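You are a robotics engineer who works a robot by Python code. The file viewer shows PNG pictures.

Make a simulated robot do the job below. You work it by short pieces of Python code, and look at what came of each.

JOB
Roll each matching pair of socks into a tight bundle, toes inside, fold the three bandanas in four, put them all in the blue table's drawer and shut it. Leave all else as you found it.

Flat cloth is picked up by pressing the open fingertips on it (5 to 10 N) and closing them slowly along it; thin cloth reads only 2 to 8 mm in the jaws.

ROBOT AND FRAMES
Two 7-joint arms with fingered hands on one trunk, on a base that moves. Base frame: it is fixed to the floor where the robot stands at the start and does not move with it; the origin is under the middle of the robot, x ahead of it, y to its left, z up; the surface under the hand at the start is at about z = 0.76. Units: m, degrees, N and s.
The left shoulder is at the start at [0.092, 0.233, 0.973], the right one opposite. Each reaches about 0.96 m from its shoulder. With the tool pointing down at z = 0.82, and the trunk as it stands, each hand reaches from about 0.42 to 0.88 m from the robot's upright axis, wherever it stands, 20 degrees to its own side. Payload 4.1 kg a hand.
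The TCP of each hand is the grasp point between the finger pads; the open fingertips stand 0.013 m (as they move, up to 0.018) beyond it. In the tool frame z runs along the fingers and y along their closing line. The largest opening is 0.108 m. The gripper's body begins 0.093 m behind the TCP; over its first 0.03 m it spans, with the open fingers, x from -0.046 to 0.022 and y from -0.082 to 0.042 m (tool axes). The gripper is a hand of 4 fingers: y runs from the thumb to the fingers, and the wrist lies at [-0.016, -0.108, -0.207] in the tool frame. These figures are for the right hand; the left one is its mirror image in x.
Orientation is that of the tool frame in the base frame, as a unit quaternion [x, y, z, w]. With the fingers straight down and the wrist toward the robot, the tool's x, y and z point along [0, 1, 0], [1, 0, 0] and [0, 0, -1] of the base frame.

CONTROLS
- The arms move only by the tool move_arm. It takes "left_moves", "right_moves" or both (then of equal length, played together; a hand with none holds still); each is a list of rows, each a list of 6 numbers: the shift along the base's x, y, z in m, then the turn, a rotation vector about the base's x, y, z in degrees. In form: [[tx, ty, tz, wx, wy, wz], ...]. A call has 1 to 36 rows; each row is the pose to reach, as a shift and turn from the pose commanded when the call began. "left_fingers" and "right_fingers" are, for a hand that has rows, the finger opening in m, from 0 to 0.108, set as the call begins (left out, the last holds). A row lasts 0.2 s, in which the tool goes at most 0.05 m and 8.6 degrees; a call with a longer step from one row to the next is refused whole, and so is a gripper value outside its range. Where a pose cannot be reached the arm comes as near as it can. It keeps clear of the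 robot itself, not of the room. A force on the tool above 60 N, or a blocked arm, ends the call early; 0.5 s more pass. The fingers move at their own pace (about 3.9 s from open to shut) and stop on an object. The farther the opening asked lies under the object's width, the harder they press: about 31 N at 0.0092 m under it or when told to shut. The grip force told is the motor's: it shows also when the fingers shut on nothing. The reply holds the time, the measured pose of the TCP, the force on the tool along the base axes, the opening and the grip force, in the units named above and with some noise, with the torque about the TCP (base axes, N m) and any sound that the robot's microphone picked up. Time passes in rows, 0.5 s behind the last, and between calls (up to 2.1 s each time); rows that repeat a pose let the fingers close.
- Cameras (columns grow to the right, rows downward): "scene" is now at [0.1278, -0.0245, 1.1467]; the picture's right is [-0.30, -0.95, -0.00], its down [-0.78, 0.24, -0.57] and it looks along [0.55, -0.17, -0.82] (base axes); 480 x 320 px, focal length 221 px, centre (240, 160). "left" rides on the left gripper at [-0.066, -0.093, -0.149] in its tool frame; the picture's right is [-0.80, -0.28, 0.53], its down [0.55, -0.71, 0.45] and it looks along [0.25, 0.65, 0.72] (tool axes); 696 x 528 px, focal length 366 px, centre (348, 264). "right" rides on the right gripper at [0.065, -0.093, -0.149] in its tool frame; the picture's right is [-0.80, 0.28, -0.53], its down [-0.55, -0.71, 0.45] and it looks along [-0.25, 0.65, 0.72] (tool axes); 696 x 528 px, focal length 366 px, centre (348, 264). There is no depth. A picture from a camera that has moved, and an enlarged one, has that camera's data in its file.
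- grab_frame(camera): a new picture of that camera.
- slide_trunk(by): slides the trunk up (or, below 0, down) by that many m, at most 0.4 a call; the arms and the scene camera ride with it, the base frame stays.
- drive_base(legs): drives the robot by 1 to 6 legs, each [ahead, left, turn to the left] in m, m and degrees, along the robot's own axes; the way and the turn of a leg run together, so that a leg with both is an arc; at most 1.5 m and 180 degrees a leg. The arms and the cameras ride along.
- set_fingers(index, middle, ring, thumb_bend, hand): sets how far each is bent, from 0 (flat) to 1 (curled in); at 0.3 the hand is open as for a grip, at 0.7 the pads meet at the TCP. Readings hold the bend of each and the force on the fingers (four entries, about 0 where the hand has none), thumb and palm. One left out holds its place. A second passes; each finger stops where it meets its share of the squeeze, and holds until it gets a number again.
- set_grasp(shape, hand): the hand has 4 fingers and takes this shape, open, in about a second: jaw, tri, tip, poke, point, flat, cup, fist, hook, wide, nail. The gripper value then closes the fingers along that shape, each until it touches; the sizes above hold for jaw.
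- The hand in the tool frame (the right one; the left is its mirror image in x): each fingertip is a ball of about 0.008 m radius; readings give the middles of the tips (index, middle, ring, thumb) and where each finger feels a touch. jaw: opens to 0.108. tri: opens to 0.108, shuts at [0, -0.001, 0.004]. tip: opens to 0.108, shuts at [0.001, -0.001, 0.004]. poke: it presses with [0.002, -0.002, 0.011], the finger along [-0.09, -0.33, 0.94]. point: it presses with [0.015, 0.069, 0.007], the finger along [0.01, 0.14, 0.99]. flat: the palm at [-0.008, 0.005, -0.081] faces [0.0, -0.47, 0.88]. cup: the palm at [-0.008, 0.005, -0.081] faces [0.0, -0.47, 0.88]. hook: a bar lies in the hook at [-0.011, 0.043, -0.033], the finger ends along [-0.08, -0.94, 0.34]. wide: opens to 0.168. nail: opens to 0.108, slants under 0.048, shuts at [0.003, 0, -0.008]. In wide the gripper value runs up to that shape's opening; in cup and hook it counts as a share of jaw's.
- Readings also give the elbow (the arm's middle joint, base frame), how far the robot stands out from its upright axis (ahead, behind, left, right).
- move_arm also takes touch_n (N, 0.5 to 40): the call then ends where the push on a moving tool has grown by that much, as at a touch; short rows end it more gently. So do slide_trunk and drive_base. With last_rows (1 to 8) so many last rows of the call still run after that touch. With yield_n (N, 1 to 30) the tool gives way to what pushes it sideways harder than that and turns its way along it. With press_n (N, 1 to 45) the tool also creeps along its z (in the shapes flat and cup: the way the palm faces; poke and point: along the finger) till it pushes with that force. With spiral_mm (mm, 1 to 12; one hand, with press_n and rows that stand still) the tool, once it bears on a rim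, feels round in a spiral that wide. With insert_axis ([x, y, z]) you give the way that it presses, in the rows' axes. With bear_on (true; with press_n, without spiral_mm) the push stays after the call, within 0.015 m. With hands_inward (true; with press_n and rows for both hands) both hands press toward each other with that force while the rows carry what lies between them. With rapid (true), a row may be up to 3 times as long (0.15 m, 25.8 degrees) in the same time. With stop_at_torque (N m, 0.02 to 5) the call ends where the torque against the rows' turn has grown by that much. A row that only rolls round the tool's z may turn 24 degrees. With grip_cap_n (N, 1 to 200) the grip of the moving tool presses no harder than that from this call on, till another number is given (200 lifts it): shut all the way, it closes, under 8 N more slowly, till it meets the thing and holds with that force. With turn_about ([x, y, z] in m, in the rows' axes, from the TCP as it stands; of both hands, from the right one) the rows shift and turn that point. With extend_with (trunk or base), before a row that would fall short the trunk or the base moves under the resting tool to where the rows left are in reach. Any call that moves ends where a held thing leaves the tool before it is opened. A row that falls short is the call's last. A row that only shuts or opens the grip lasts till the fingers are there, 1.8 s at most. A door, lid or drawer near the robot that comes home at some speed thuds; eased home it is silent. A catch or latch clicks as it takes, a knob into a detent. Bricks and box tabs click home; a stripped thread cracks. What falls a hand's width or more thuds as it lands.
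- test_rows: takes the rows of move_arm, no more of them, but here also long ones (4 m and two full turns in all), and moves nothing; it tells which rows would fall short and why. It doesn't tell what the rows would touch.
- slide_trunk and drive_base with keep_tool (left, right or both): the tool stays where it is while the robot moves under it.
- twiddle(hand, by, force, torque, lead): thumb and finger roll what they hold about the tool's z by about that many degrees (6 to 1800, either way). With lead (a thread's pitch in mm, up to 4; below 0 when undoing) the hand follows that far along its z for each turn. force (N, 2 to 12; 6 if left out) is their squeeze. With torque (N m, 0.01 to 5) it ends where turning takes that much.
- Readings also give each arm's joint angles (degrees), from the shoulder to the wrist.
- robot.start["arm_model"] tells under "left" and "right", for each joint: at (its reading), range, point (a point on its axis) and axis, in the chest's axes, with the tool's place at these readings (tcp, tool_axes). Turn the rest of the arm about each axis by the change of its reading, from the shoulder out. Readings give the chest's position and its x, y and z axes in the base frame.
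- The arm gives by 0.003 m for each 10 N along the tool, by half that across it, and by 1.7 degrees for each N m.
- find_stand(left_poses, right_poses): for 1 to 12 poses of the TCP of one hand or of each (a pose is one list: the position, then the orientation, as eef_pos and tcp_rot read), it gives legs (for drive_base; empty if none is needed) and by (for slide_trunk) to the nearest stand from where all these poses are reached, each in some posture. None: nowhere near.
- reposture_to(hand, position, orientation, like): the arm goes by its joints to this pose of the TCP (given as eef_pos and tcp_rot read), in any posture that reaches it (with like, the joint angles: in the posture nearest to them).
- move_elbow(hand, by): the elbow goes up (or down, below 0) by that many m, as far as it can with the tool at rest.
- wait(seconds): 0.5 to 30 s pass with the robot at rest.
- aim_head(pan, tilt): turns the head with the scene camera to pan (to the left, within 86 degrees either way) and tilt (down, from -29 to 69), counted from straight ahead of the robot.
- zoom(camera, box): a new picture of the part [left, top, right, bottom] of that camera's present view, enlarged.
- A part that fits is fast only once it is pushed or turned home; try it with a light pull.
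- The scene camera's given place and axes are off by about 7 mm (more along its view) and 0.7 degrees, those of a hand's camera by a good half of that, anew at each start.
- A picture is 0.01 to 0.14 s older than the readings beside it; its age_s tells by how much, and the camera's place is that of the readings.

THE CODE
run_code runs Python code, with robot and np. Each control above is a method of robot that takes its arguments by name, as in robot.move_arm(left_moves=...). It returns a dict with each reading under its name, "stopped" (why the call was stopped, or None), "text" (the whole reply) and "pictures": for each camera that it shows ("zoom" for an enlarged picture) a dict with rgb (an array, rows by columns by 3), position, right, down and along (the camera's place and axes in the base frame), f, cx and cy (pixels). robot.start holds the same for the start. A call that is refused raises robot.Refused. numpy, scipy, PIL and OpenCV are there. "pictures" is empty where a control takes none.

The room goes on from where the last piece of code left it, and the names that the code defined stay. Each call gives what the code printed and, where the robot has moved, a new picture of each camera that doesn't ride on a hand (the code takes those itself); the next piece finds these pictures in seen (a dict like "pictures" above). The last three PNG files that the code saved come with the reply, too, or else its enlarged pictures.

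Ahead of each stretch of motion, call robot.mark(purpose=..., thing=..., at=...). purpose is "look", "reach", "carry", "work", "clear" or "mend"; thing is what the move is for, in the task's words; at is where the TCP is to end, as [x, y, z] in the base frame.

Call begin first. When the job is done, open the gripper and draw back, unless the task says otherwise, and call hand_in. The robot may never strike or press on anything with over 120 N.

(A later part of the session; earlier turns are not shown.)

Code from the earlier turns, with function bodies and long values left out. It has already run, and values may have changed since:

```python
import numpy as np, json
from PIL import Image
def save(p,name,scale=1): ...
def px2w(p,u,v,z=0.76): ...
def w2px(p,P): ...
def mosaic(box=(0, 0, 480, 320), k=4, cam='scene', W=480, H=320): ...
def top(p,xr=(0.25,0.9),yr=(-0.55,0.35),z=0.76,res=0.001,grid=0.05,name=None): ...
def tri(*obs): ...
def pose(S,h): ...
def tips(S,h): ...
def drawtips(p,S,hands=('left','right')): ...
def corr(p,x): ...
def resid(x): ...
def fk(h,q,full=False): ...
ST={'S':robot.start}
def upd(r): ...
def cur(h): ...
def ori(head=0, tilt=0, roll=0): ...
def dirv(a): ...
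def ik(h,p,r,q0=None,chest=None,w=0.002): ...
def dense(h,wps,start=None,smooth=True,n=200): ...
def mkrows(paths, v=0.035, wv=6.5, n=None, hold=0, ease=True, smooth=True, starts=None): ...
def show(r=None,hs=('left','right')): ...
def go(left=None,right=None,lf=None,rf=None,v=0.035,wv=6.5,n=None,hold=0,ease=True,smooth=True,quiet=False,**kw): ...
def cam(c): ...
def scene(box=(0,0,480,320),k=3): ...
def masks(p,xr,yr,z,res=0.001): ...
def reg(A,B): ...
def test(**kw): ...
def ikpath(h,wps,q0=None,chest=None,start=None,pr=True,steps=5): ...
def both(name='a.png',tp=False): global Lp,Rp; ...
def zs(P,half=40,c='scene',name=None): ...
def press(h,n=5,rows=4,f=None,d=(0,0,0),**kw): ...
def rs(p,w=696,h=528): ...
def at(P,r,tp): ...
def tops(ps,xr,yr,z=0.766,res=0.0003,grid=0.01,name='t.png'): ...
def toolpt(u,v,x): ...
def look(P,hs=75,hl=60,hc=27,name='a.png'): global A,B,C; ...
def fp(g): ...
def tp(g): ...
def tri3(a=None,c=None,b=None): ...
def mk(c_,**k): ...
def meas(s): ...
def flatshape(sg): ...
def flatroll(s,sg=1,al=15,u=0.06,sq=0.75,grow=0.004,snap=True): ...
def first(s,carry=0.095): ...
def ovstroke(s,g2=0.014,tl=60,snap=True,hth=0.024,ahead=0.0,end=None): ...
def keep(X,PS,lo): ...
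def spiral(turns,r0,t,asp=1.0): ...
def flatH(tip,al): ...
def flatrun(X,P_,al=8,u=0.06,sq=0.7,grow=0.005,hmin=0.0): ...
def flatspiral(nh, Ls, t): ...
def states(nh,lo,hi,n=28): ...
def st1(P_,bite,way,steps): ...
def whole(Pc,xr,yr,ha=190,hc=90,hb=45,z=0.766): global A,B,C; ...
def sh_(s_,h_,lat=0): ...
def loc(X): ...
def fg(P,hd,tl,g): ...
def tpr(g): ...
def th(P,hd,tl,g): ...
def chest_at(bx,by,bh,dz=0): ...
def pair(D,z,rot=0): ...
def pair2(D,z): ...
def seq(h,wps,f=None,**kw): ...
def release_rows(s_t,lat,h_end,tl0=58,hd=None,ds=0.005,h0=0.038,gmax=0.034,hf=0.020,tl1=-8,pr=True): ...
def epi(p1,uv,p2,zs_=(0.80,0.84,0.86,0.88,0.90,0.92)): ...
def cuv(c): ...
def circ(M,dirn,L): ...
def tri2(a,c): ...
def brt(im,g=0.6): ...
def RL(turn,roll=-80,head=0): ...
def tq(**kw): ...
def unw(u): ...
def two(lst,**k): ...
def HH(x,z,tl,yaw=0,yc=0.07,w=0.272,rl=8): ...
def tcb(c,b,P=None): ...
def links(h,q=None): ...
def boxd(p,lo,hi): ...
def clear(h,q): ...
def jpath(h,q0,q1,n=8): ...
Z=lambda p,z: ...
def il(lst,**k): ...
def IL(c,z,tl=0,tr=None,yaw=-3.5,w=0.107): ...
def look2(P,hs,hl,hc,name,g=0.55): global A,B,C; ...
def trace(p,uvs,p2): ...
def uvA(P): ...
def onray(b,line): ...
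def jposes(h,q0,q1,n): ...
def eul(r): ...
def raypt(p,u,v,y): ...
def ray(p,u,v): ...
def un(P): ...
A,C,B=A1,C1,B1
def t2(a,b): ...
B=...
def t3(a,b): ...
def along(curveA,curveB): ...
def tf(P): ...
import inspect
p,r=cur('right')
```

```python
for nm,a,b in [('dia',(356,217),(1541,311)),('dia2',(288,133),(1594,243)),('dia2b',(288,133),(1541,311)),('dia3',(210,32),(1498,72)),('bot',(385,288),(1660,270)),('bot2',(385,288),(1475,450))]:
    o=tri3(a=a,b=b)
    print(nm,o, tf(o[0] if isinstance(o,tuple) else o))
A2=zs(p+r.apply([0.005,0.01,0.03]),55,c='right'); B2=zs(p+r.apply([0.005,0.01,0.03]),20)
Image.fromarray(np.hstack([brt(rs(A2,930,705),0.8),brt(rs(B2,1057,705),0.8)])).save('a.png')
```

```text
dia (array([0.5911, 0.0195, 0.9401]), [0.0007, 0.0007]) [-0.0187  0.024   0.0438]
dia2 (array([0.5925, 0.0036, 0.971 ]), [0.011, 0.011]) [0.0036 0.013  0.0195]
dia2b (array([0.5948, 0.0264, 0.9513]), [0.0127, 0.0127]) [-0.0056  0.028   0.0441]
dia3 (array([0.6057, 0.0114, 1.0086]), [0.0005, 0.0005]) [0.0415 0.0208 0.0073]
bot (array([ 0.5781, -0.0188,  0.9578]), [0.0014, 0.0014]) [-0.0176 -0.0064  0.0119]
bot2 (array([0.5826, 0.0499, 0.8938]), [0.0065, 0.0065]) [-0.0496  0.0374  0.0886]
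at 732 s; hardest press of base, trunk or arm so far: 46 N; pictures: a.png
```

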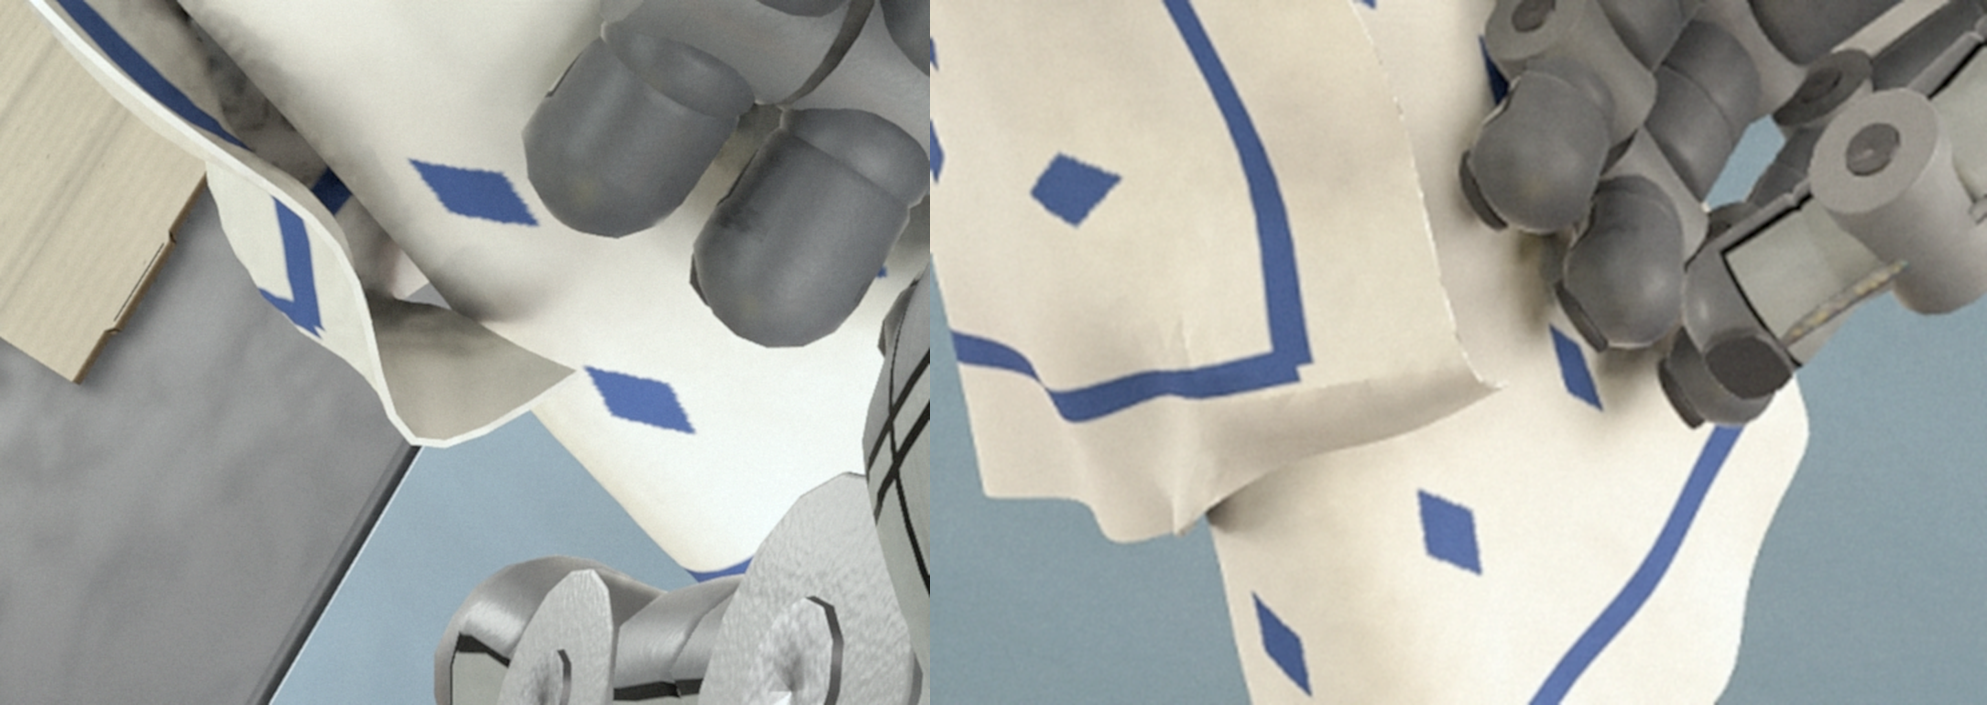

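```python
p,r=cur('right')
P1=p+r.apply([0.008,-0.006,0.003]); P2=p+r.apply([0.014,-0.007,0.028])
print(tq(right=[(P1,r),(P2,r)])[:300])
robot.mark(purpose='reach',thing='white bandana corner',at=list(map(float,P2)))
go(right=[(P1,r),(P2,r)],v=0.008)
p,r=cur('right')
look2(p+r.apply([0,0,0.015]),70,70,26,'a.png',0.8)
```

```text
every row is in reach
right fingertips at the last pose, as now bent (base frame): [[0.588, 0.022, 0.984], [0.588, 0.014, 0.967], [0.59, 0.005, 0.952], [0.55, 0.0, 0.983]]
r p [0.5704 0.0073 0.9811] ori [24.3 11.  69.6] F [0.2, 3.7, -0.6] gap 0.0288 grip 0.1 ff [0.0, 0.0, 0.0, 0.1, 0.0, 0.0] q [117, 50, -129, 93, -132, -34, -33]
  | right joints allow a turn about the tool's z of: [140.0, -140.0] | hardest press of base, trunk or arm so far: 46 N | stops so far: 2
at 734 s; hardest press of base, trunk or arm so far: 46 N; pictures: scene, a.png
```

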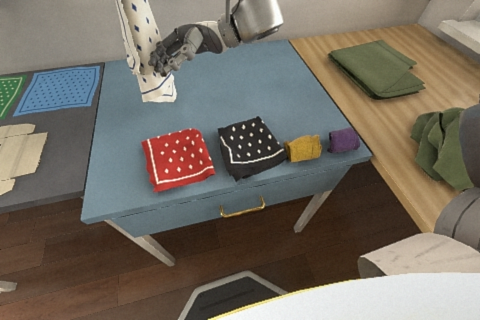

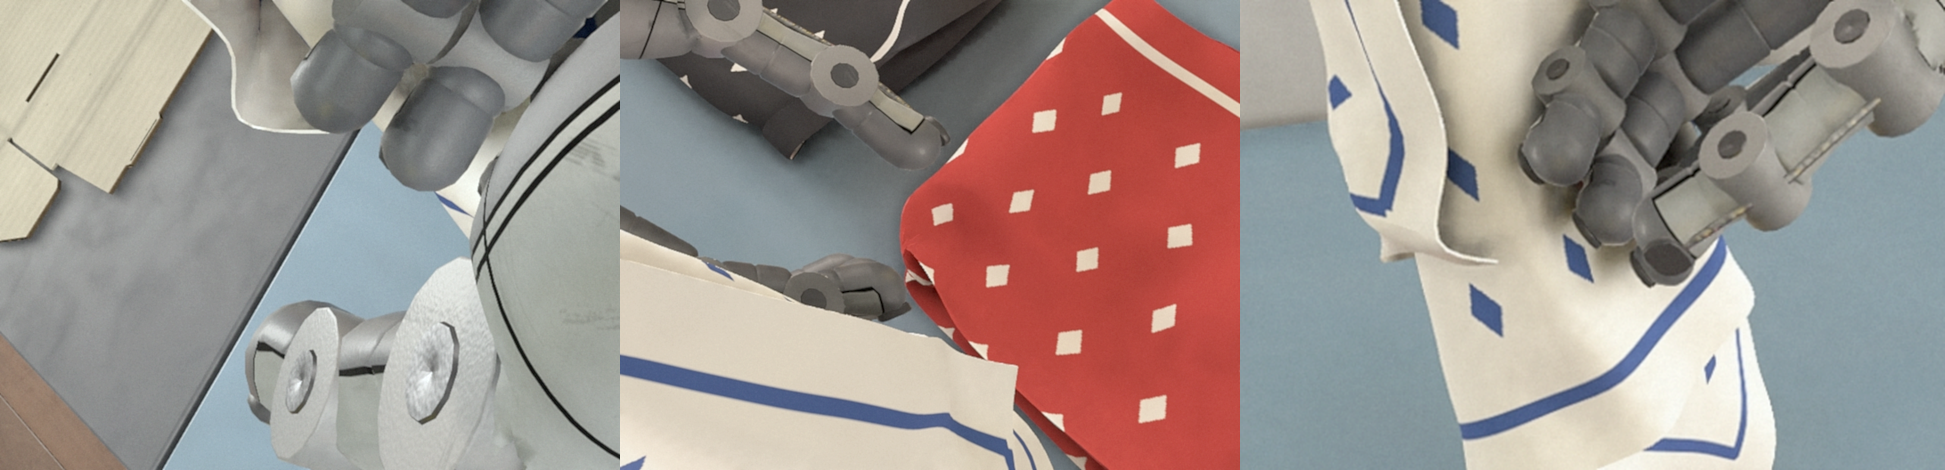

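```python
look2(p+r.apply([0.015,0.02,0.04]),100,90,36,'a.png',0.8)
```

```text
at 735 s; hardest press of base, trunk or arm so far: 46 N; pictures: a.png
```

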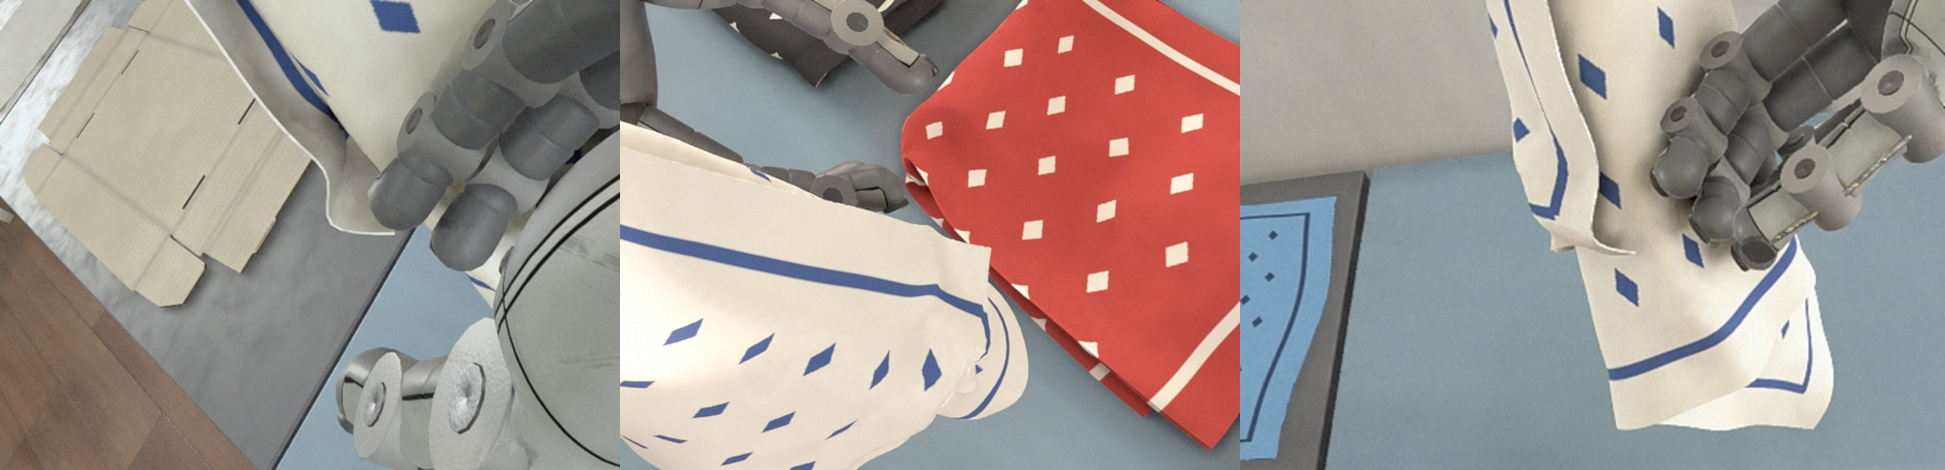

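```python
for nm,k in [('bc',dict(c=(984,310),b=(1553,217))),('tip',dict(a=(393,235),b=(1633,252))),('tipc',dict(c=(989,247),b=(1633,252))),('knee',dict(a=(328,222),b=(1595,238))),('kneec',dict(a=(328,222),c=(989,247))),('e1',dict(a=(325,175),b=(1597,175))),('e1c',dict(a=(325,175),c=(935,227))),('e2',dict(a=(255,100),b=(1565,80))),('bl',dict(c=(937,289),b=(1562,165))),('dia',dict(a=(395,15),b=(1665,28))),('dia',dict(a=(395,15),b=(1593,78)))]:
    o=tri3(**k); print(nm,o,tf(o[0]))
print(tips(ST['S'],'right'))
```

```text
bc (array([0.5925, 0.0666, 0.9731]), [0.0013, 0.0013]) [0.0162 0.0453 0.0419]
tip (array([0.582 , 0.0453, 0.9613]), [0.001, 0.001]) [-0.0031  0.0295  0.033 ]
tipc (array([0.5759, 0.0485, 0.965 ]), [0.0037, 0.0037]) [0.0014 0.0247 0.0371]
knee (array([0.576 , 0.055 , 0.9735]), [0.0004, 0.0004]) [0.0118 0.0258 0.0395]
kneec (array([0.5761, 0.054 , 0.9747]), [0.0, 0.0]) [0.0125 0.0252 0.0383]
e1 (array([0.585 , 0.0479, 0.9884]), [0.0007, 0.0007]) [0.0229 0.0281 0.0245]
e1c (array([0.5843, 0.0433, 0.9907]), [0.0002, 0.0002]) [0.0232 0.0252 0.0203]
e2 (array([0.5899, 0.0472, 1.0171]), [0.0009, 0.0009]) [0.0491 0.0267 0.012 ]
bl (array([0.5986, 0.0575, 0.9872]), [0.0021, 0.0021]) [0.0258 0.0444 0.0268]
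dia (array([0.6164, 0.0156, 1.0162]), [0.0004, 0.0004]) [ 0.0364  0.0378 -0.0257]
dia (array([0.6283, 0.0442, 0.9973]), [0.0007, 0.0007]) [ 0.0305  0.0636 -0.0009]
[[0.5873 0.0225 0.9839]
 [0.5873 0.0145 0.9661]
 [0.5904 0.0057 0.9517]
 [0.5492 0.0007 0.9834]]
at 735 s; hardest press of base, trunk or arm so far: 46 N; pictures: none, as the robot has not moved
```

```python
o=tri3(a=(315,80),b=(1593,78)); print(o)
it=np.array([0.0088,0.0207,0.0041])
def pose_it(T,R): return (np.array(T)-R.apply(it),R)
w1=pose_it([0.590,0.032,0.986],ori(8,11,70)); w2=pose_it([0.592,0.037,0.986],ori(-6,11,70))
print(w1[0],w2[0])
print(tq(right=[w1,w2])[:400])
ikpath('right',[w1,w2])
```

```text
(array([0.6009, 0.0403, 1.0106]), [0.0013, 0.0013])
[0.5695 0.0222 0.9832] [0.5698 0.0324 0.9832]
every row is in reach
right fingertips at the last pose, as now bent (base frame): [[0.593, 0.036, 0.986], [0.589, 0.03, 0.969], [0.586, 0.021, 0.954], [0.549, 0.037, 0.986]]
r [0.5695 0.0222 0.9832] [ 8. 11. 70.] [ 108   58 -113  104 -116   -9  -50] err 0.000 0.0 elb [ 0.36 -0.42  1.25]
r [0.5698 0.0324 0.9832] [-6. 11. 70.] [  82   60  -74  115 -135   29  -38] err 0.000 0.0 elb [ 0.36 -0.47  1.13]
at 735 s; hardest press of base, trunk or arm so far: 46 N; pictures: scene
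```

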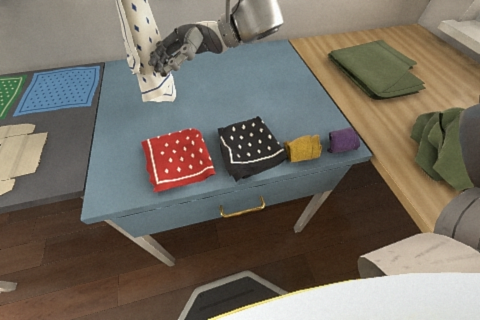

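```python
w1=pose_it([0.590,0.026,0.982],ori(12,12,70)); w2=pose_it([0.590,0.028,0.981],ori(0,13,70))
print(tq(right=[w1,w2])[:100])
robot.mark(purpose='reach',thing='white bandana corner',at=list(map(float,w2[0])))
go(right=[w1,w2],v=0.008,wv=3.5)
p,r=cur('right')
look2(p+r.apply([0.01,0.01,0.025]),90,80,32,'a.png',0.8)
```

```text
every row is in reach
right fingertips at the last pose, as now bent (base frame): [[0.591, 0.027, 0
r p [0.5684 0.0206 0.9795] ori [-0.3 13.1 70.1] F [-2.1, 3.7, -0.6] gap 0.0288 grip 0.0 ff [0.0, 0.0, 0.0, 0.0, 0.0, 0.1] q [84, 62, -80, 110, -117, 18, -56]
  | right joints allow a turn about the tool's z of: [300.0, -180.0] | hardest press of base, trunk or arm so far: 46 N | stops so far: 2
at 739 s; hardest press of base, trunk or arm so far: 46 N; pictures: scene, a.png
```

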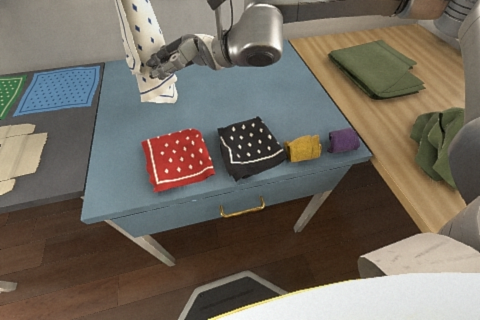

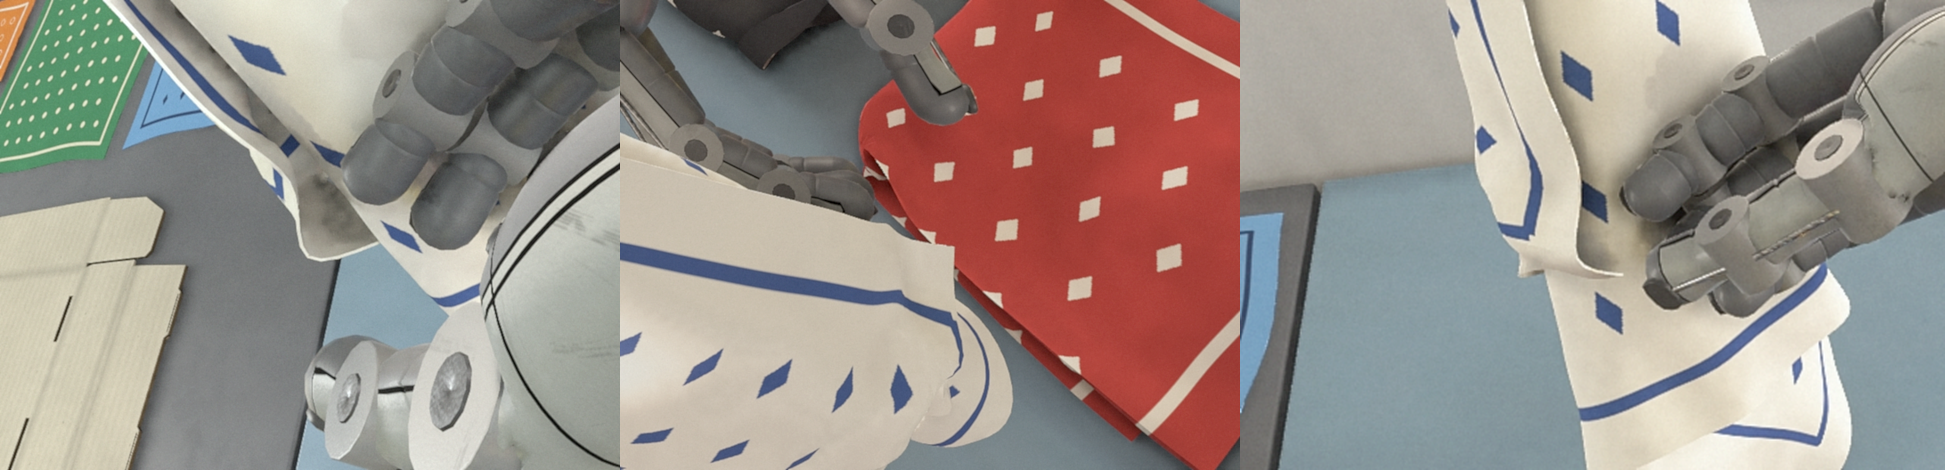

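```python
for nm,k in [('bc',dict(c=(954,322),b=(1532,238))),('tip',dict(a=(378,244),b=(1622,275))),('knee',dict(a=(303,250),c=(953,247))),('e1',dict(a=(283,190),c=(897,224))),('d1',dict(a=(258,55),b=(1577,75))),('d2',dict(a=(328,157),b=(1594,203))),('d3',dict(a=(402,237),b=(1609,312)))]:
    o=tri3(**k); print(nm,o,tf(o[0]))
print(tips(ST['S'],'right'))
```

```text
bc (array([0.5926, 0.0661, 0.9719]), [0.0005, 0.0005]) [0.0136 0.025  0.0436]
tip (array([0.5832, 0.044 , 0.9607]), [0.0006, 0.0006]) [-0.0061  0.0186  0.0272]
knee (array([0.5767, 0.0526, 0.9747]), [0.0003, 0.0003]) [0.0082 0.009  0.0311]
e1 (array([0.5832, 0.0432, 0.9917]), [0.0008, 0.0008]) [0.022  0.0115 0.0162]
d1 (array([0.6041, 0.039 , 1.0108]), [0.0005, 0.0005]) [0.0426 0.0276 0.0044]
d2 (array([0.5974, 0.0468, 0.9774]), [0.0005, 0.0005]) [0.0132 0.0286 0.0233]
d3 (array([0.5936, 0.0534, 0.9423]), [0.0006, 0.0006]) [-0.0176  0.0328  0.0414]
[[0.5902 0.0273 0.9815]
 [0.5862 0.0202 0.9638]
 [0.5847 0.0111 0.9494]
 [0.5465 0.0234 0.9826]]
at 739 s; hardest press of base, trunk or arm so far: 46 N; pictures: none, as the robot has not moved
```

```python
w1=pose_it([0.5905,0.041,0.9865],ori(-10,9,70)); w2=pose_it([0.5925,0.053,0.9855],ori(-24,6,70))
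print(tq(right=[w1,w2])[:300]); ikpath('right',[w1,w2])
```

```text
every row is in reach
right fingertips at the last pose, as now bent (base frame): [[0.593, 0.053, 0.985], [0.589, 0.048, 0.967], [0.584, 0.039, 0.953], [0.551, 0.067, 0.981]]
r [0.5681 0.038  0.983 ] [-10.   9.  70.] [  74   57  -64  119 -140   40  -38] err 0.000 0.0 elb [ 0.37 -0.47  1.09]
r [0.5702 0.0554 0.9808] [-24.   6.  70.] [  73   47  -60  125 -155   67  -26] err 0.000 0.0 elb [ 0.4  -0.42  1.06]
at 739 s; hardest press of base, trunk or arm so far: 46 N; pictures: scene
```

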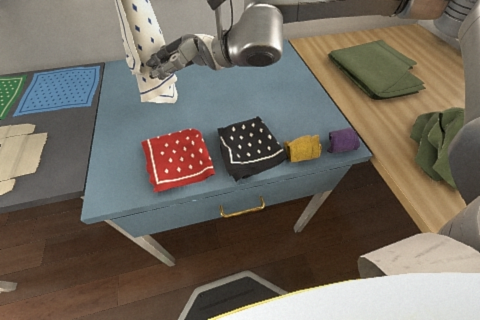

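```python
robot.mark(purpose='reach',thing='white bandana corner',at=list(map(float,w2[0])))
go(right=[w1,w2],v=0.006,wv=3.5)
p,r=cur('right')
look2(p+r.apply([0.005,0.005,0.012]),80,70,30,'a.png',0.8)
print(tips(ST['S'],'right'))
```

```text
r p [0.5709 0.0552 0.9797] ori [-24.1   5.9  69.7] F [-2.4, 0.9, 0.3] gap 0.0288 grip 0.1 ff [0.0, 0.1, 0.1, 0.1, 0.1, 0.0] q [72, 47, -59, 125, -155, 68, -27]
  | right joints allow a turn about the tool's z of: [360.0, -10.0] | hardest press of base, trunk or arm so far: 46 N | stops so far: 2
[[0.5932 0.0528 0.9844]
 [0.5886 0.0468 0.9664]
 [0.5852 0.0382 0.9519]
 [0.5518 0.0667 0.98  ]]
at 742 s; hardest press of base, trunk or arm so far: 46 N; pictures: scene, a.png
```

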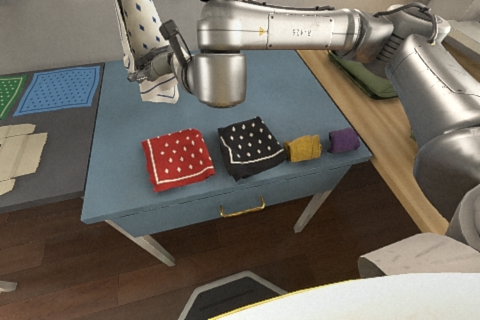

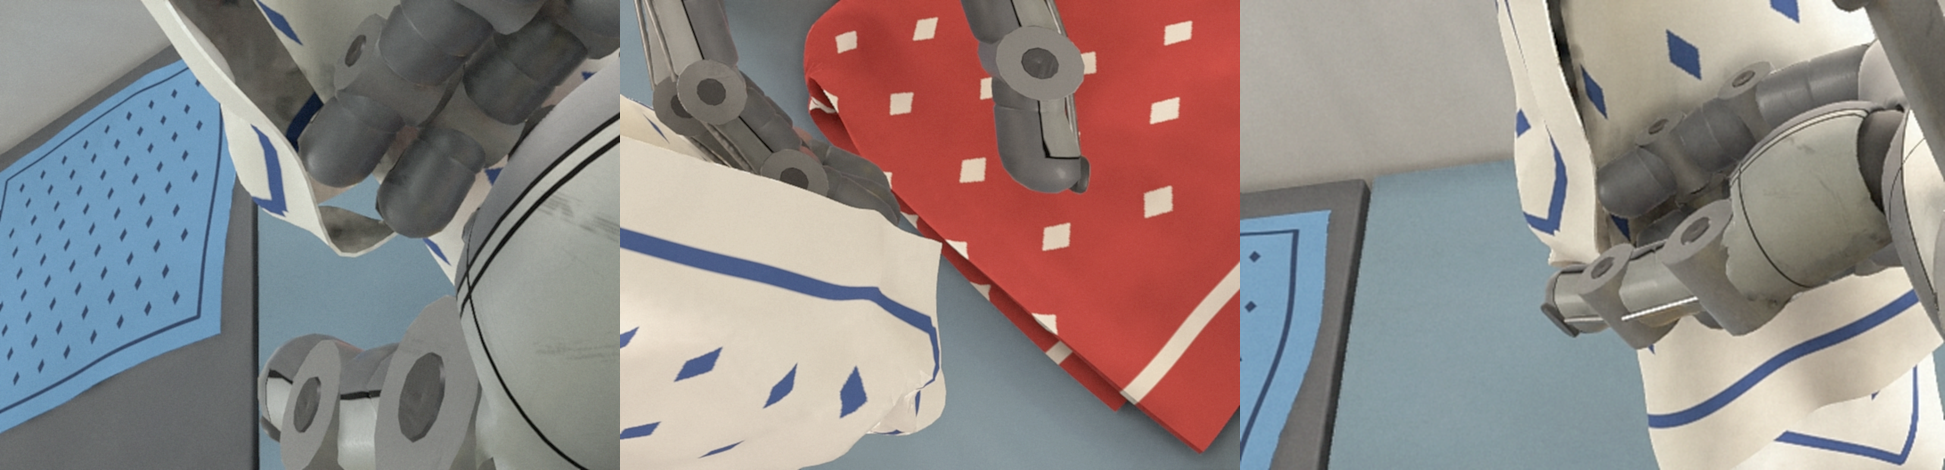

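```python
for nm,k in [('bc',dict(a=(283,212),c=(933,328),b=(1555,235))),('knee',dict(a=(345,255),c=(941,242))),('e1',dict(a=(305,185),c=(885,215))),('e1b',dict(a=(305,185),b=(1598,160))),('bl',dict(a=(262,130),c=(876,292))),('bl2',dict(a=(262,130),b=(1560,150)))]:
    o=tri3(**k); print(nm,o,tf(o[0]))
```

```text
bc (array([0.599 , 0.0769, 0.9711]), [0.0005, 0.0007, 0.0011]) [0.0045 0.0176 0.0317]
knee (array([0.5814, 0.0642, 0.9701]), [0.0002, 0.0002]) [-0.004   0.0069  0.0148]
e1 (array([0.5858, 0.0577, 0.9878]), [0.0024, 0.0024]) [0.0117 0.0117 0.0046]
e1b (array([0.5707, 0.0527, 1.0026]), [0.0031, 0.0031]) [ 0.0206 -0.0015 -0.0101]
bl (array([0.6028, 0.0667, 0.9895]), [0.0004, 0.0004]) [0.0197 0.0233 0.0178]
bl2 (array([0.6032, 0.0678, 0.9905]), [0.0014, 0.0014]) [0.021  0.0231 0.0186]
at 742 s; hardest press of base, trunk or arm so far: 46 N; pictures: none, as the robot has not moved
```

```python
for nm,k in [('d1',dict(a=(280,20),b=(1595,93))),('d2',dict(a=(340,140),b=(1620,228))),('d3',dict(a=(435,250),b=(1650,348)))]:
    o=tri3(**k); print(nm,o,tf(o[0]))
A2=zs(p+r.apply([0.005,0.015,0.012]),50,c='right'); C2=zs(p+r.apply([0.005,0.015,0.012]),40,c='left')
Image.fromarray(np.hstack([brt(rs(A2,930,705),0.6),brt(rs(C2,930,705),0.8)])).save('a.png')
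```

```text
d1 (array([0.6245, 0.0572, 0.9946]), [0.0003, 0.0003]) [0.0268 0.0463 0.0154]
d2 (array([0.6202, 0.0655, 0.9595]), [0.0026, 0.0026]) [-0.0046  0.0427  0.0332]
d3 (array([0.6173, 0.0698, 0.9188]), [0.0008, 0.0008]) [-0.0421  0.0425  0.05  ]
at 742 s; hardest press of base, trunk or arm so far: 46 N; pictures: a.png
```

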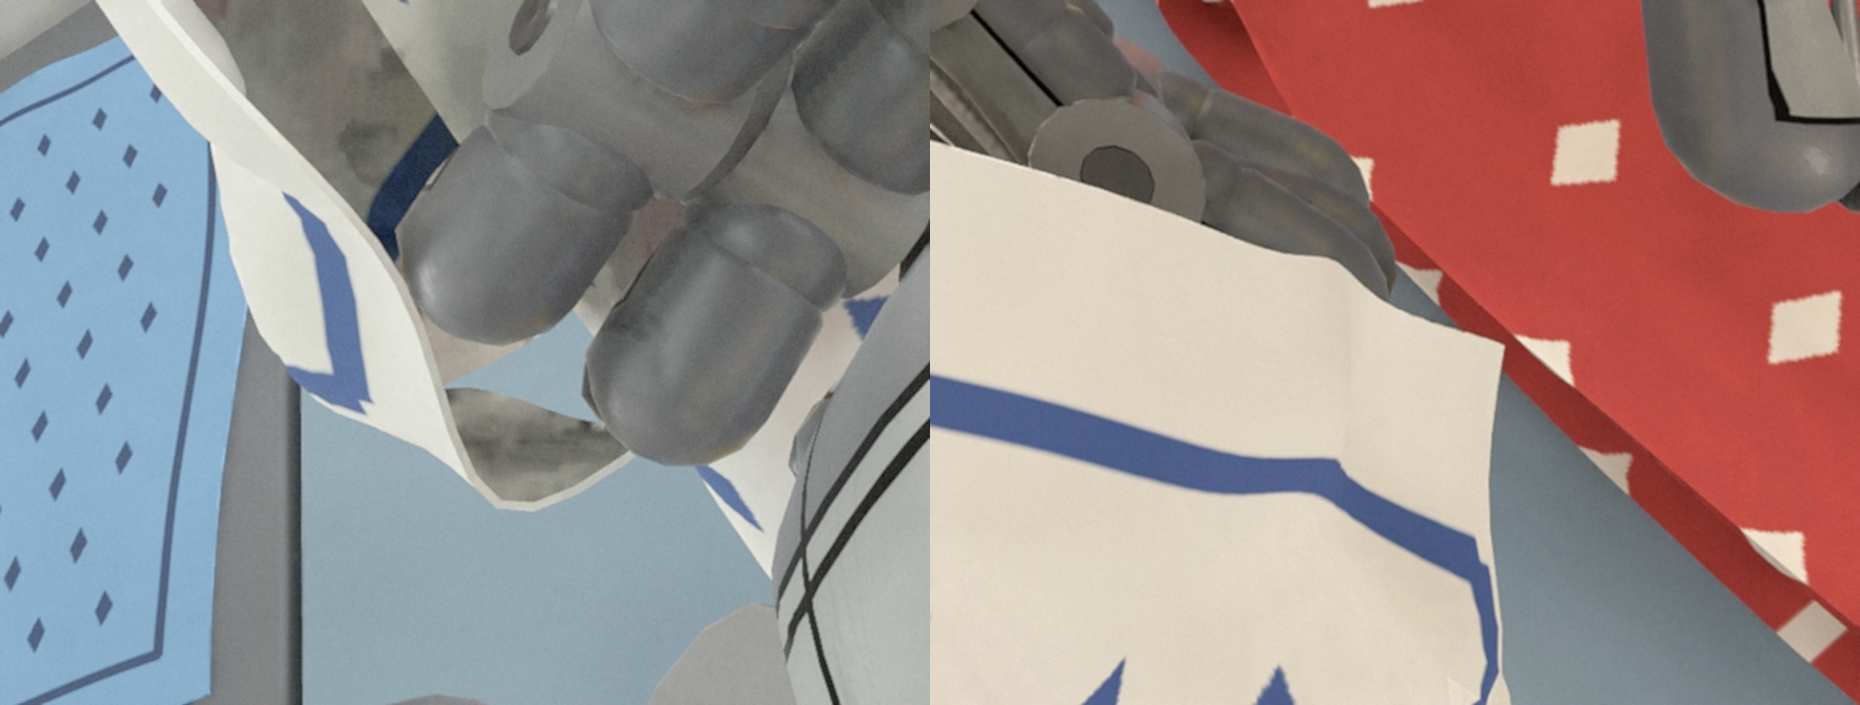

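```python
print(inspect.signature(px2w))
def bA(a,z): return px2w(A,a[0]*696/620,a[1]*528/470,z)
def bB(b,z): return px2w(B,(b[0]-1240)*480/705,b[1]*320/470,z)
print('d1',bA((280,20),1.0108),bB((1595,93),1.0108))
print('d2',bB((1620,228),0.9774))
print('d3',bA((435,250),0.9423),bB((1650,348),0.9423))
print('r2',bB((1684,55),1.0162), bA((492,176),0.95))
print(A['position'],B['position'])
print(robot.start['arm_model']['right'])
```

```text
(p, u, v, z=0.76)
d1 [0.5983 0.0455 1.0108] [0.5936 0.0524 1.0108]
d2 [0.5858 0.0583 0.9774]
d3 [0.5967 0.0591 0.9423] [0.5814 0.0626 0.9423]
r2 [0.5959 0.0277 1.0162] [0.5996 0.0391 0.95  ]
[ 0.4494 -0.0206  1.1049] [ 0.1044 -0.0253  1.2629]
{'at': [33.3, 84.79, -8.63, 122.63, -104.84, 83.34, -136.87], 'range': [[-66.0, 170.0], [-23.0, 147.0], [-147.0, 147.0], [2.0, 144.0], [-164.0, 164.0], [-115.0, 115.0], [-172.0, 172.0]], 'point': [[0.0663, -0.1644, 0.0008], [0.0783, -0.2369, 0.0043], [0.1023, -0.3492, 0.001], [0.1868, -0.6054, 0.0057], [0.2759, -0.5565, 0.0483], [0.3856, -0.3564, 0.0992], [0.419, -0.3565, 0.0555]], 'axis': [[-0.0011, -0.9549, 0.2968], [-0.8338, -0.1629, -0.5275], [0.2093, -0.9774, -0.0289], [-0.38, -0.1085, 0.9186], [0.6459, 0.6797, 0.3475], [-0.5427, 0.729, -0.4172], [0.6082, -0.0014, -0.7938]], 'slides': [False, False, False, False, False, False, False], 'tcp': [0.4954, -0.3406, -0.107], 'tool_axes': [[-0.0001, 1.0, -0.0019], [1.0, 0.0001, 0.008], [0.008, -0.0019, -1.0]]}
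at 742 s; hardest press of base, trunk or arm so far: 46 N; pictures: none, as the robot has not moved
```

```python
A=zs(p+r.apply([0.02,0.02,0.012]),170,c='right'); B=zs(p+r.apply([0.02,0.02,0.012]),55); C=zs(p+r.apply([0.03,0.03,0.012]),140,c='left')
Image.fromarray(np.hstack([brt(rs(A,620,470),0.8),brt(rs(C,620,470),0.8),brt(rs(B,705,470),0.8)])).save('a.png')
```

```text
at 742 s; hardest press of base, trunk or arm so far: 46 N; pictures: a.png
```

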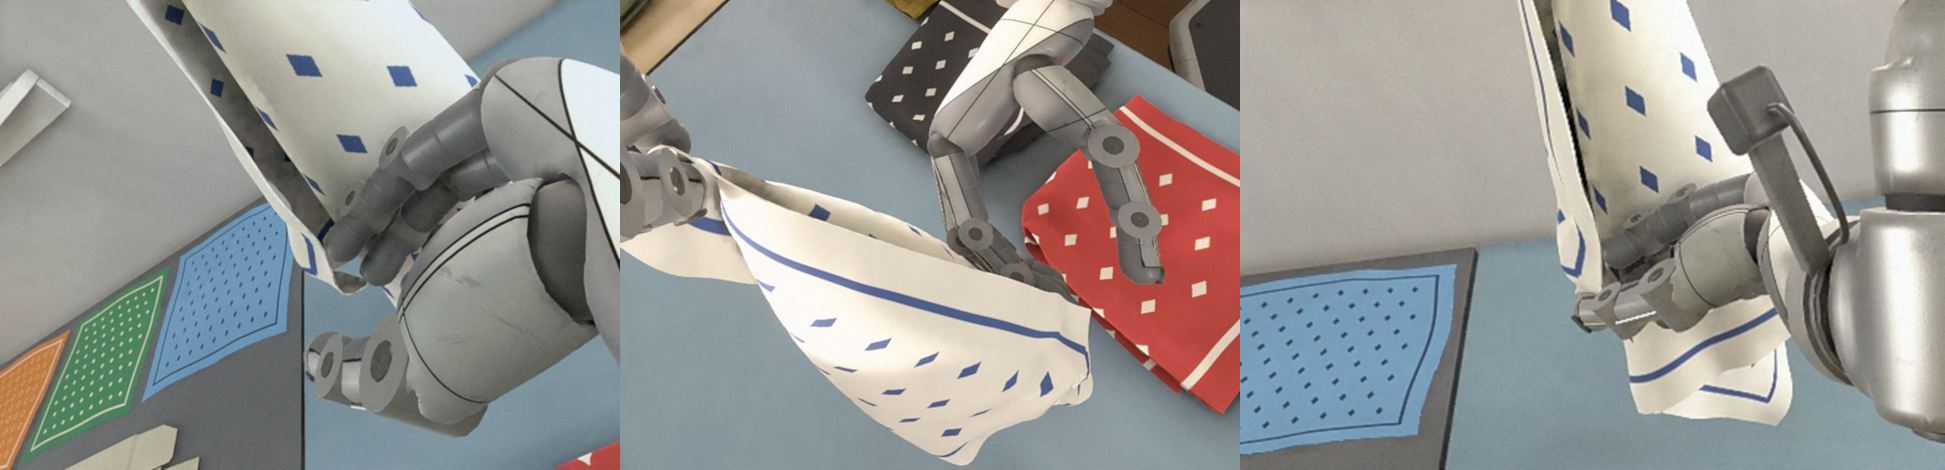

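```python
for nm,k in [('r1a',dict(a=(314,185),b=(1601,202))),('r1b',dict(a=(266,120),b=(1584,130))),('r1c',dict(a=(215,43),b=(1567,42))),('r2a',dict(a=(352,144),b=(1649,179))),('r2b',dict(a=(304,66),b=(1635,101))),('r3a',dict(a=(402,76),b=(1703,146))),('r1a-alt',dict(a=(266,120),b=(1601,202))),('r2alt',dict(a=(304,66),b=(1649,179)))]:
    o=tri3(**k); print(nm,o,tf(o[0]))
```

```text
r1a (array([0.6237, 0.0574, 0.9944]), [0.0, 0.0]) [0.0265 0.0455 0.0154]
r1b (array([0.6267, 0.0527, 1.0294]), [0.001, 0.001]) [0.0585 0.0465 0.0002]
r1c (array([0.6317, 0.0465, 1.0643]), [0.0001, 0.0001]) [ 0.0905  0.05   -0.0155]
r2a (array([0.6148, 0.0296, 1.0064]), [0.0005, 0.0005]) [ 0.0279  0.0475 -0.0161]
r2b (array([0.6224, 0.0249, 1.0402]), [0.0, 0.0]) [ 0.0599  0.0528 -0.0292]
r3a (array([ 0.6192, -0.0008,  1.0162]), [0.001, 0.001]) [ 0.0296  0.0628 -0.0444]
r1a-alt (array([0.5902, 0.0457, 1.0291]), [0.0163, 0.0163]) [ 0.0479  0.0163 -0.0186]
r2alt (array([0.5358, 0.0122, 1.0599]), [0.0147, 0.0147]) [ 0.0548 -0.0227 -0.0774]
at 742 s; hardest press of base, trunk or arm so far: 46 N; pictures: none, as the robot has not moved
```

```python
P2=p+np.array([0.019,0.006,0.0])
print(tq(right=[(P2,r)])[:60])
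robot.mark(purpose='reach',thing='white bandana corner',at=list(map(float,P2)))
go(right=[(P2,r)],v=0.006)
p,r=cur('right')
look2(p+r.apply([0.005,0.005,0.012]),80,60,30,'a.png',0.8)
print(tips(ST['S'],'right'))
```

```text
every row is in reach
right fingertips at the last pose, as 
r p [0.5897 0.0611 0.9799] ori [-24.1   5.9  69.7] F [-4.6, 2.7, -0.9] gap 0.0288 grip 0.1 ff [0.1, 0.0, 0.1, 0.0, 0.0, 0.1] q [73, 46, -59, 122, -155, 66, -28]
  | right joints allow a turn about the tool's z of: [360.0, -10.0] | hardest press of base, trunk or arm so far: 46 N | stops so far: 2
[[0.612  0.0587 0.9846]
 [0.6074 0.0527 0.9666]
 [0.604  0.0441 0.9521]
 [0.5706 0.0726 0.9802]]
at 743 s; hardest press of base, trunk or arm so far: 46 N; pictures: scene, a.png
```

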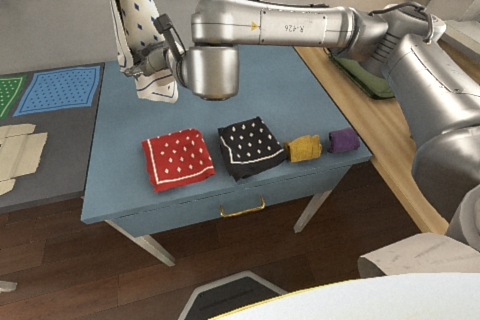

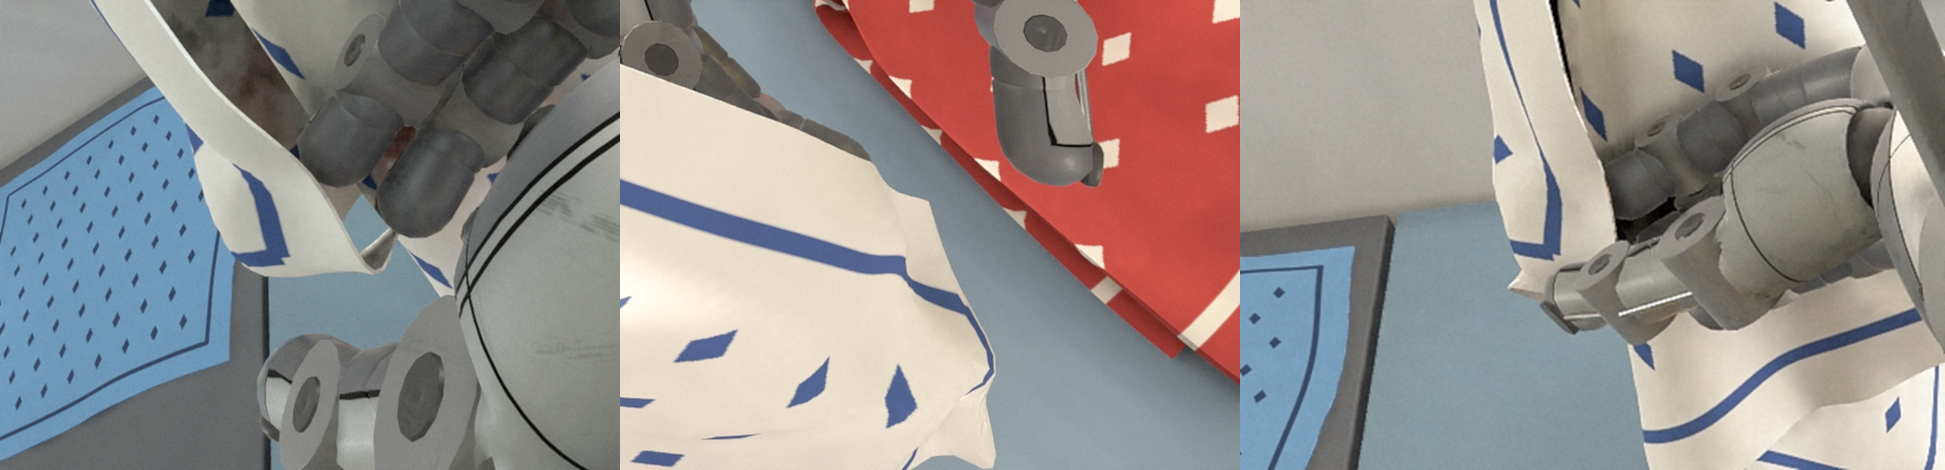

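```python
for nm,k in [('bc',dict(a=(285,260),c=(965,305),b=(1558,257))),('knee',dict(a=(373,270),c=(929,201))),('e1',dict(a=(322,200),c=(873,163))),('e1b',dict(a=(322,200),b=(1606,180))),('bl',dict(a=(255,180),c=(903,265))),('bl2',dict(a=(255,180),b=(1552,170))),('r1',dict(a=(282,57),b=(1594,115)))]:
    o=tri3(**k); print(nm,o,tf(o[0]))
```

```text
bc (array([0.605 , 0.0826, 0.9722]), [0.0002, 0.0004, 0.0005]) [0.0023 0.0059 0.0267]
knee (array([0.5938, 0.0647, 0.9699]), [0.0001, 0.0001]) [-0.0074  0.0033  0.008 ]
e1 (array([0.5959, 0.0588, 0.9906]), [0.0022, 0.0022]) [ 0.0108  0.0055 -0.0035]
e1b (array([0.5888, 0.0583, 0.9982]), [0.0026, 0.0026]) [ 0.0161 -0.0016 -0.0091]
bl (array([0.6083, 0.0737, 0.9911]), [0.0006, 0.0006]) [0.0182 0.0106 0.0136]
bl2 (array([0.6076, 0.0746, 0.9933]), [0.0019, 0.0019]) [0.0204 0.0094 0.0134]
r1 (array([0.631 , 0.0632, 0.9956]), [0.0007, 0.0007]) [0.0247 0.035  0.0109]
at 743 s; hardest press of base, trunk or arm so far: 46 N; pictures: none, as the robot has not moved
```

```python
P2=p+r.apply([0.005,0.004,0.015])
print(tq(right=[(P2,r)])[:60])
robot.mark(purpose='reach',thing='white bandana corner',at=list(map(float,P2)))
go(right=[(P2,r)],v=0.006)
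p,r=cur('right')
look2(p+r.apply([0.005,0.005,0.012]),80,60,30,'a.png',0.8)
```

```text
every row is in reach
right fingertips at the last pose, as 
r p [0.5998 0.0742 0.9795] ori [-24.1   5.9  69.7] F [-4.1, 2.9, 0.9] gap 0.0288 grip 0.1 ff [0.0, 0.0, 0.0, 0.0, 0.1, 0.0] q [74, 44, -60, 119, -155, 65, -29]
  | right joints allow a turn about the tool's z of: [360.0, -10.0] | hardest press of base, trunk or arm so far: 46 N | stops so far: 2
at 745 s; hardest press of base, trunk or arm so far: 46 N; pictures: scene, a.png
```

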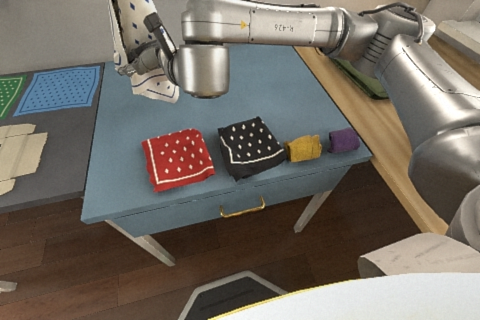

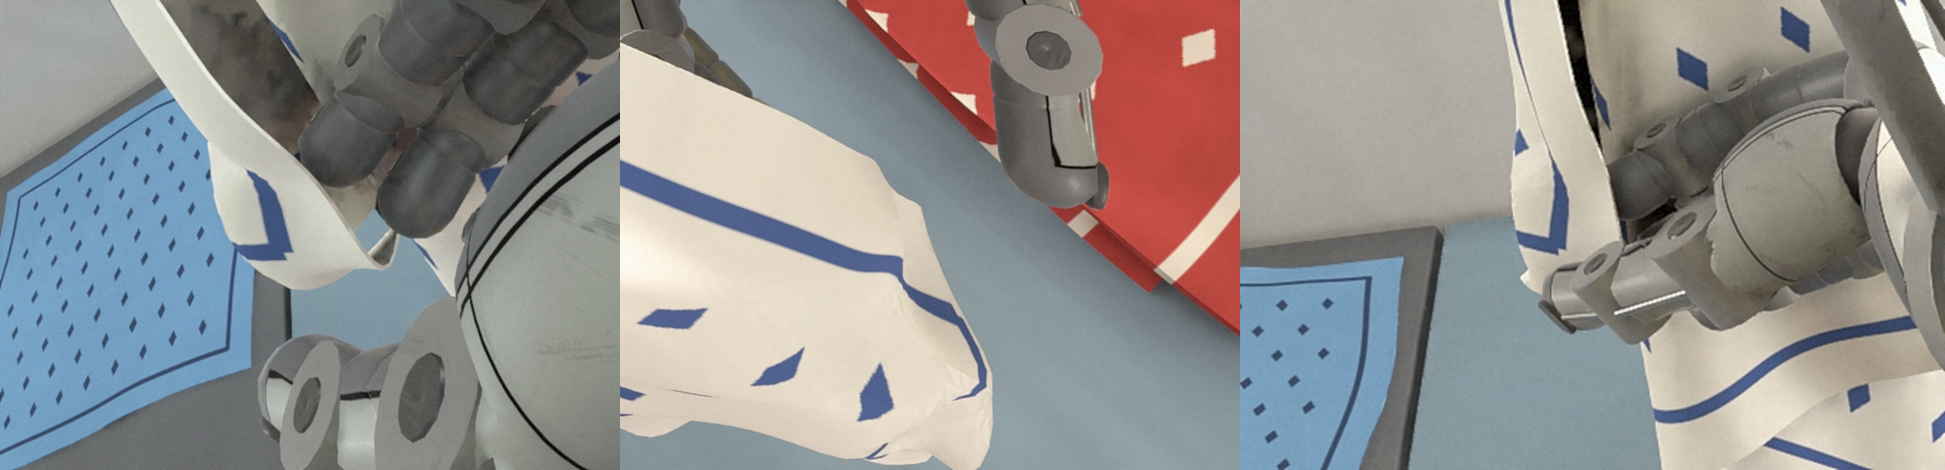

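```python
def along_poly(poly,n=40):
    P=np.array(poly,float); return np.vstack([np.linspace(P[i],P[i+1],n,endpoint=False) for i in range(len(P)-1)])
def match(cpt,poly):
    best=None
    for a in along_poly(poly,15):
        o=tri3(a=tuple(a),c=cpt)
        if best is None or o[1][0]<best[0][1][0]: best=(o,a)
    return best
edge=[(130,0),(170,50),(230,110),(297,160),(330,205),(350,240),(380,268),(390,262),(397,235)]
for c in [(750,95),(820,130),(873,158),(895,192),(921,208)]:
    o,a=match(c,edge); print(c,a.round(),o,tf(o[0]))
for nm,k in [('bc',dict(a=(290,254),c=(952,306),b=(1565,252))),('bl',dict(a=(262,178),c=(902,262))),('r1',dict(a=(290,45),b=(1601,108)))]:
    o=tri3(**k); print(nm,o,tf(o[0]))
```

```text
(750, 95) [130.   0.] (array([0.6092, 0.0627, 1.0429]), [0.0073, 0.0073]) [ 0.0581  0.0067 -0.0286]
(820, 130) [130.   0.] (array([0.6079, 0.0686, 1.0408]), [0.0013, 0.0013]) [ 0.0575  0.0033 -0.0232]
(873, 158) [234. 113.] (array([0.6045, 0.0716, 1.0153]), [0.0, 0.0]) [ 0.0338  0.0016 -0.013 ]
(895, 192) [328. 202.] (array([0.6053, 0.0737, 0.9882]), [0.0, 0.0]) [ 0.0092  0.0043 -0.0015]
(921, 208) [374. 262.] (array([0.6034, 0.0761, 0.9717]), [0.0, 0.0]) [-0.0059  0.0033  0.0056]
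bc (array([0.6134, 0.0925, 0.9741]), [0.0002, 0.0012, 0.0012]) [0.0032 0.0055 0.0226]
bl (array([0.6146, 0.0836, 0.9931]), [0.0003, 0.0003]) [0.0187 0.0082 0.0087]
r1 (array([0.6416, 0.0737, 0.9965]), [0.0011, 0.0011]) [0.0253 0.0364 0.0084]
at 745 s; hardest press of base, trunk or arm so far: 46 N; pictures: none, as the robot has not moved
```

```python
T=p+r.apply([0.014,0.003,0.010])
for R in [ori(-24,6,48),ori(-18,6,48)]:
    print(T, tq(right=[(T,R)])[:250]); ikpath('right',[(T,R)])
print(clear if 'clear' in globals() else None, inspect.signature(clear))
```

```text
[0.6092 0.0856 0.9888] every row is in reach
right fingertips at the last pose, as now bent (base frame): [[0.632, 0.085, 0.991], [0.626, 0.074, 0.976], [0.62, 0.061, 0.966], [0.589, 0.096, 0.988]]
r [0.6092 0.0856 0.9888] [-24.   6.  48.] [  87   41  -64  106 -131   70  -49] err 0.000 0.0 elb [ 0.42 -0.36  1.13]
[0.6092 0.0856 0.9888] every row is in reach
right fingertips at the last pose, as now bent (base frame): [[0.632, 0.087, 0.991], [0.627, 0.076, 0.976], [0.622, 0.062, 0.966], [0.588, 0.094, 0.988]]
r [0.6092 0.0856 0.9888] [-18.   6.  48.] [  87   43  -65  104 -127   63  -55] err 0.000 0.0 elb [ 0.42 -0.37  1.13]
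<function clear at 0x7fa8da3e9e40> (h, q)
at 745 s; hardest press of base, trunk or arm so far: 46 N; pictures: scene
```

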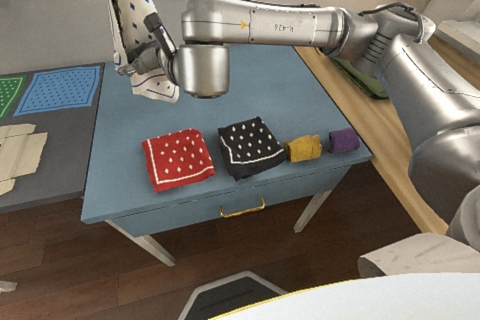

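```python
R2=ori(-29,4,48); T=np.array([0.6085,0.0865,0.9888])
T1=np.array([0.601,0.076,0.987])
print(tq(right=[(T1,ori(-27,5,56)),(T,R2)])[:250])
robot.mark(purpose='reach',thing='white bandana corner',at=list(map(float,T)))
go(right=[(T1,ori(-27,5,56)),(T,R2)],v=0.006,wv=4)
p,r=cur('right')
look2(p+r.apply([0.005,0.005,0.012]),80,60,30,'a.png',0.8)
```

```text
every row is in reach
right fingertips at the last pose, as now bent (base frame): [[0.631, 0.084, 0.991], [0.624, 0.073, 0.977], [0.618, 0.061, 0.967], [0.59, 0.098, 0.988]]
r p [0.6079 0.0876 0.9884] ori [-28.7   4.2  47.9] F [-1.1, 1.5, -0.6] gap 0.0288 grip 0.1 ff [0.0, 0.0, 0.0, 0.0, 0.0, 0.0] q [88, 39, -65, 108, -134, 77, -43]
  | right joints allow a turn about the tool's z of: [290.0, -200.0] | hardest press of base, trunk or arm so far: 46 N | stops so far: 2
at 748 s; hardest press of base, trunk or arm so far: 46 N; pictures: scene, a.png
```

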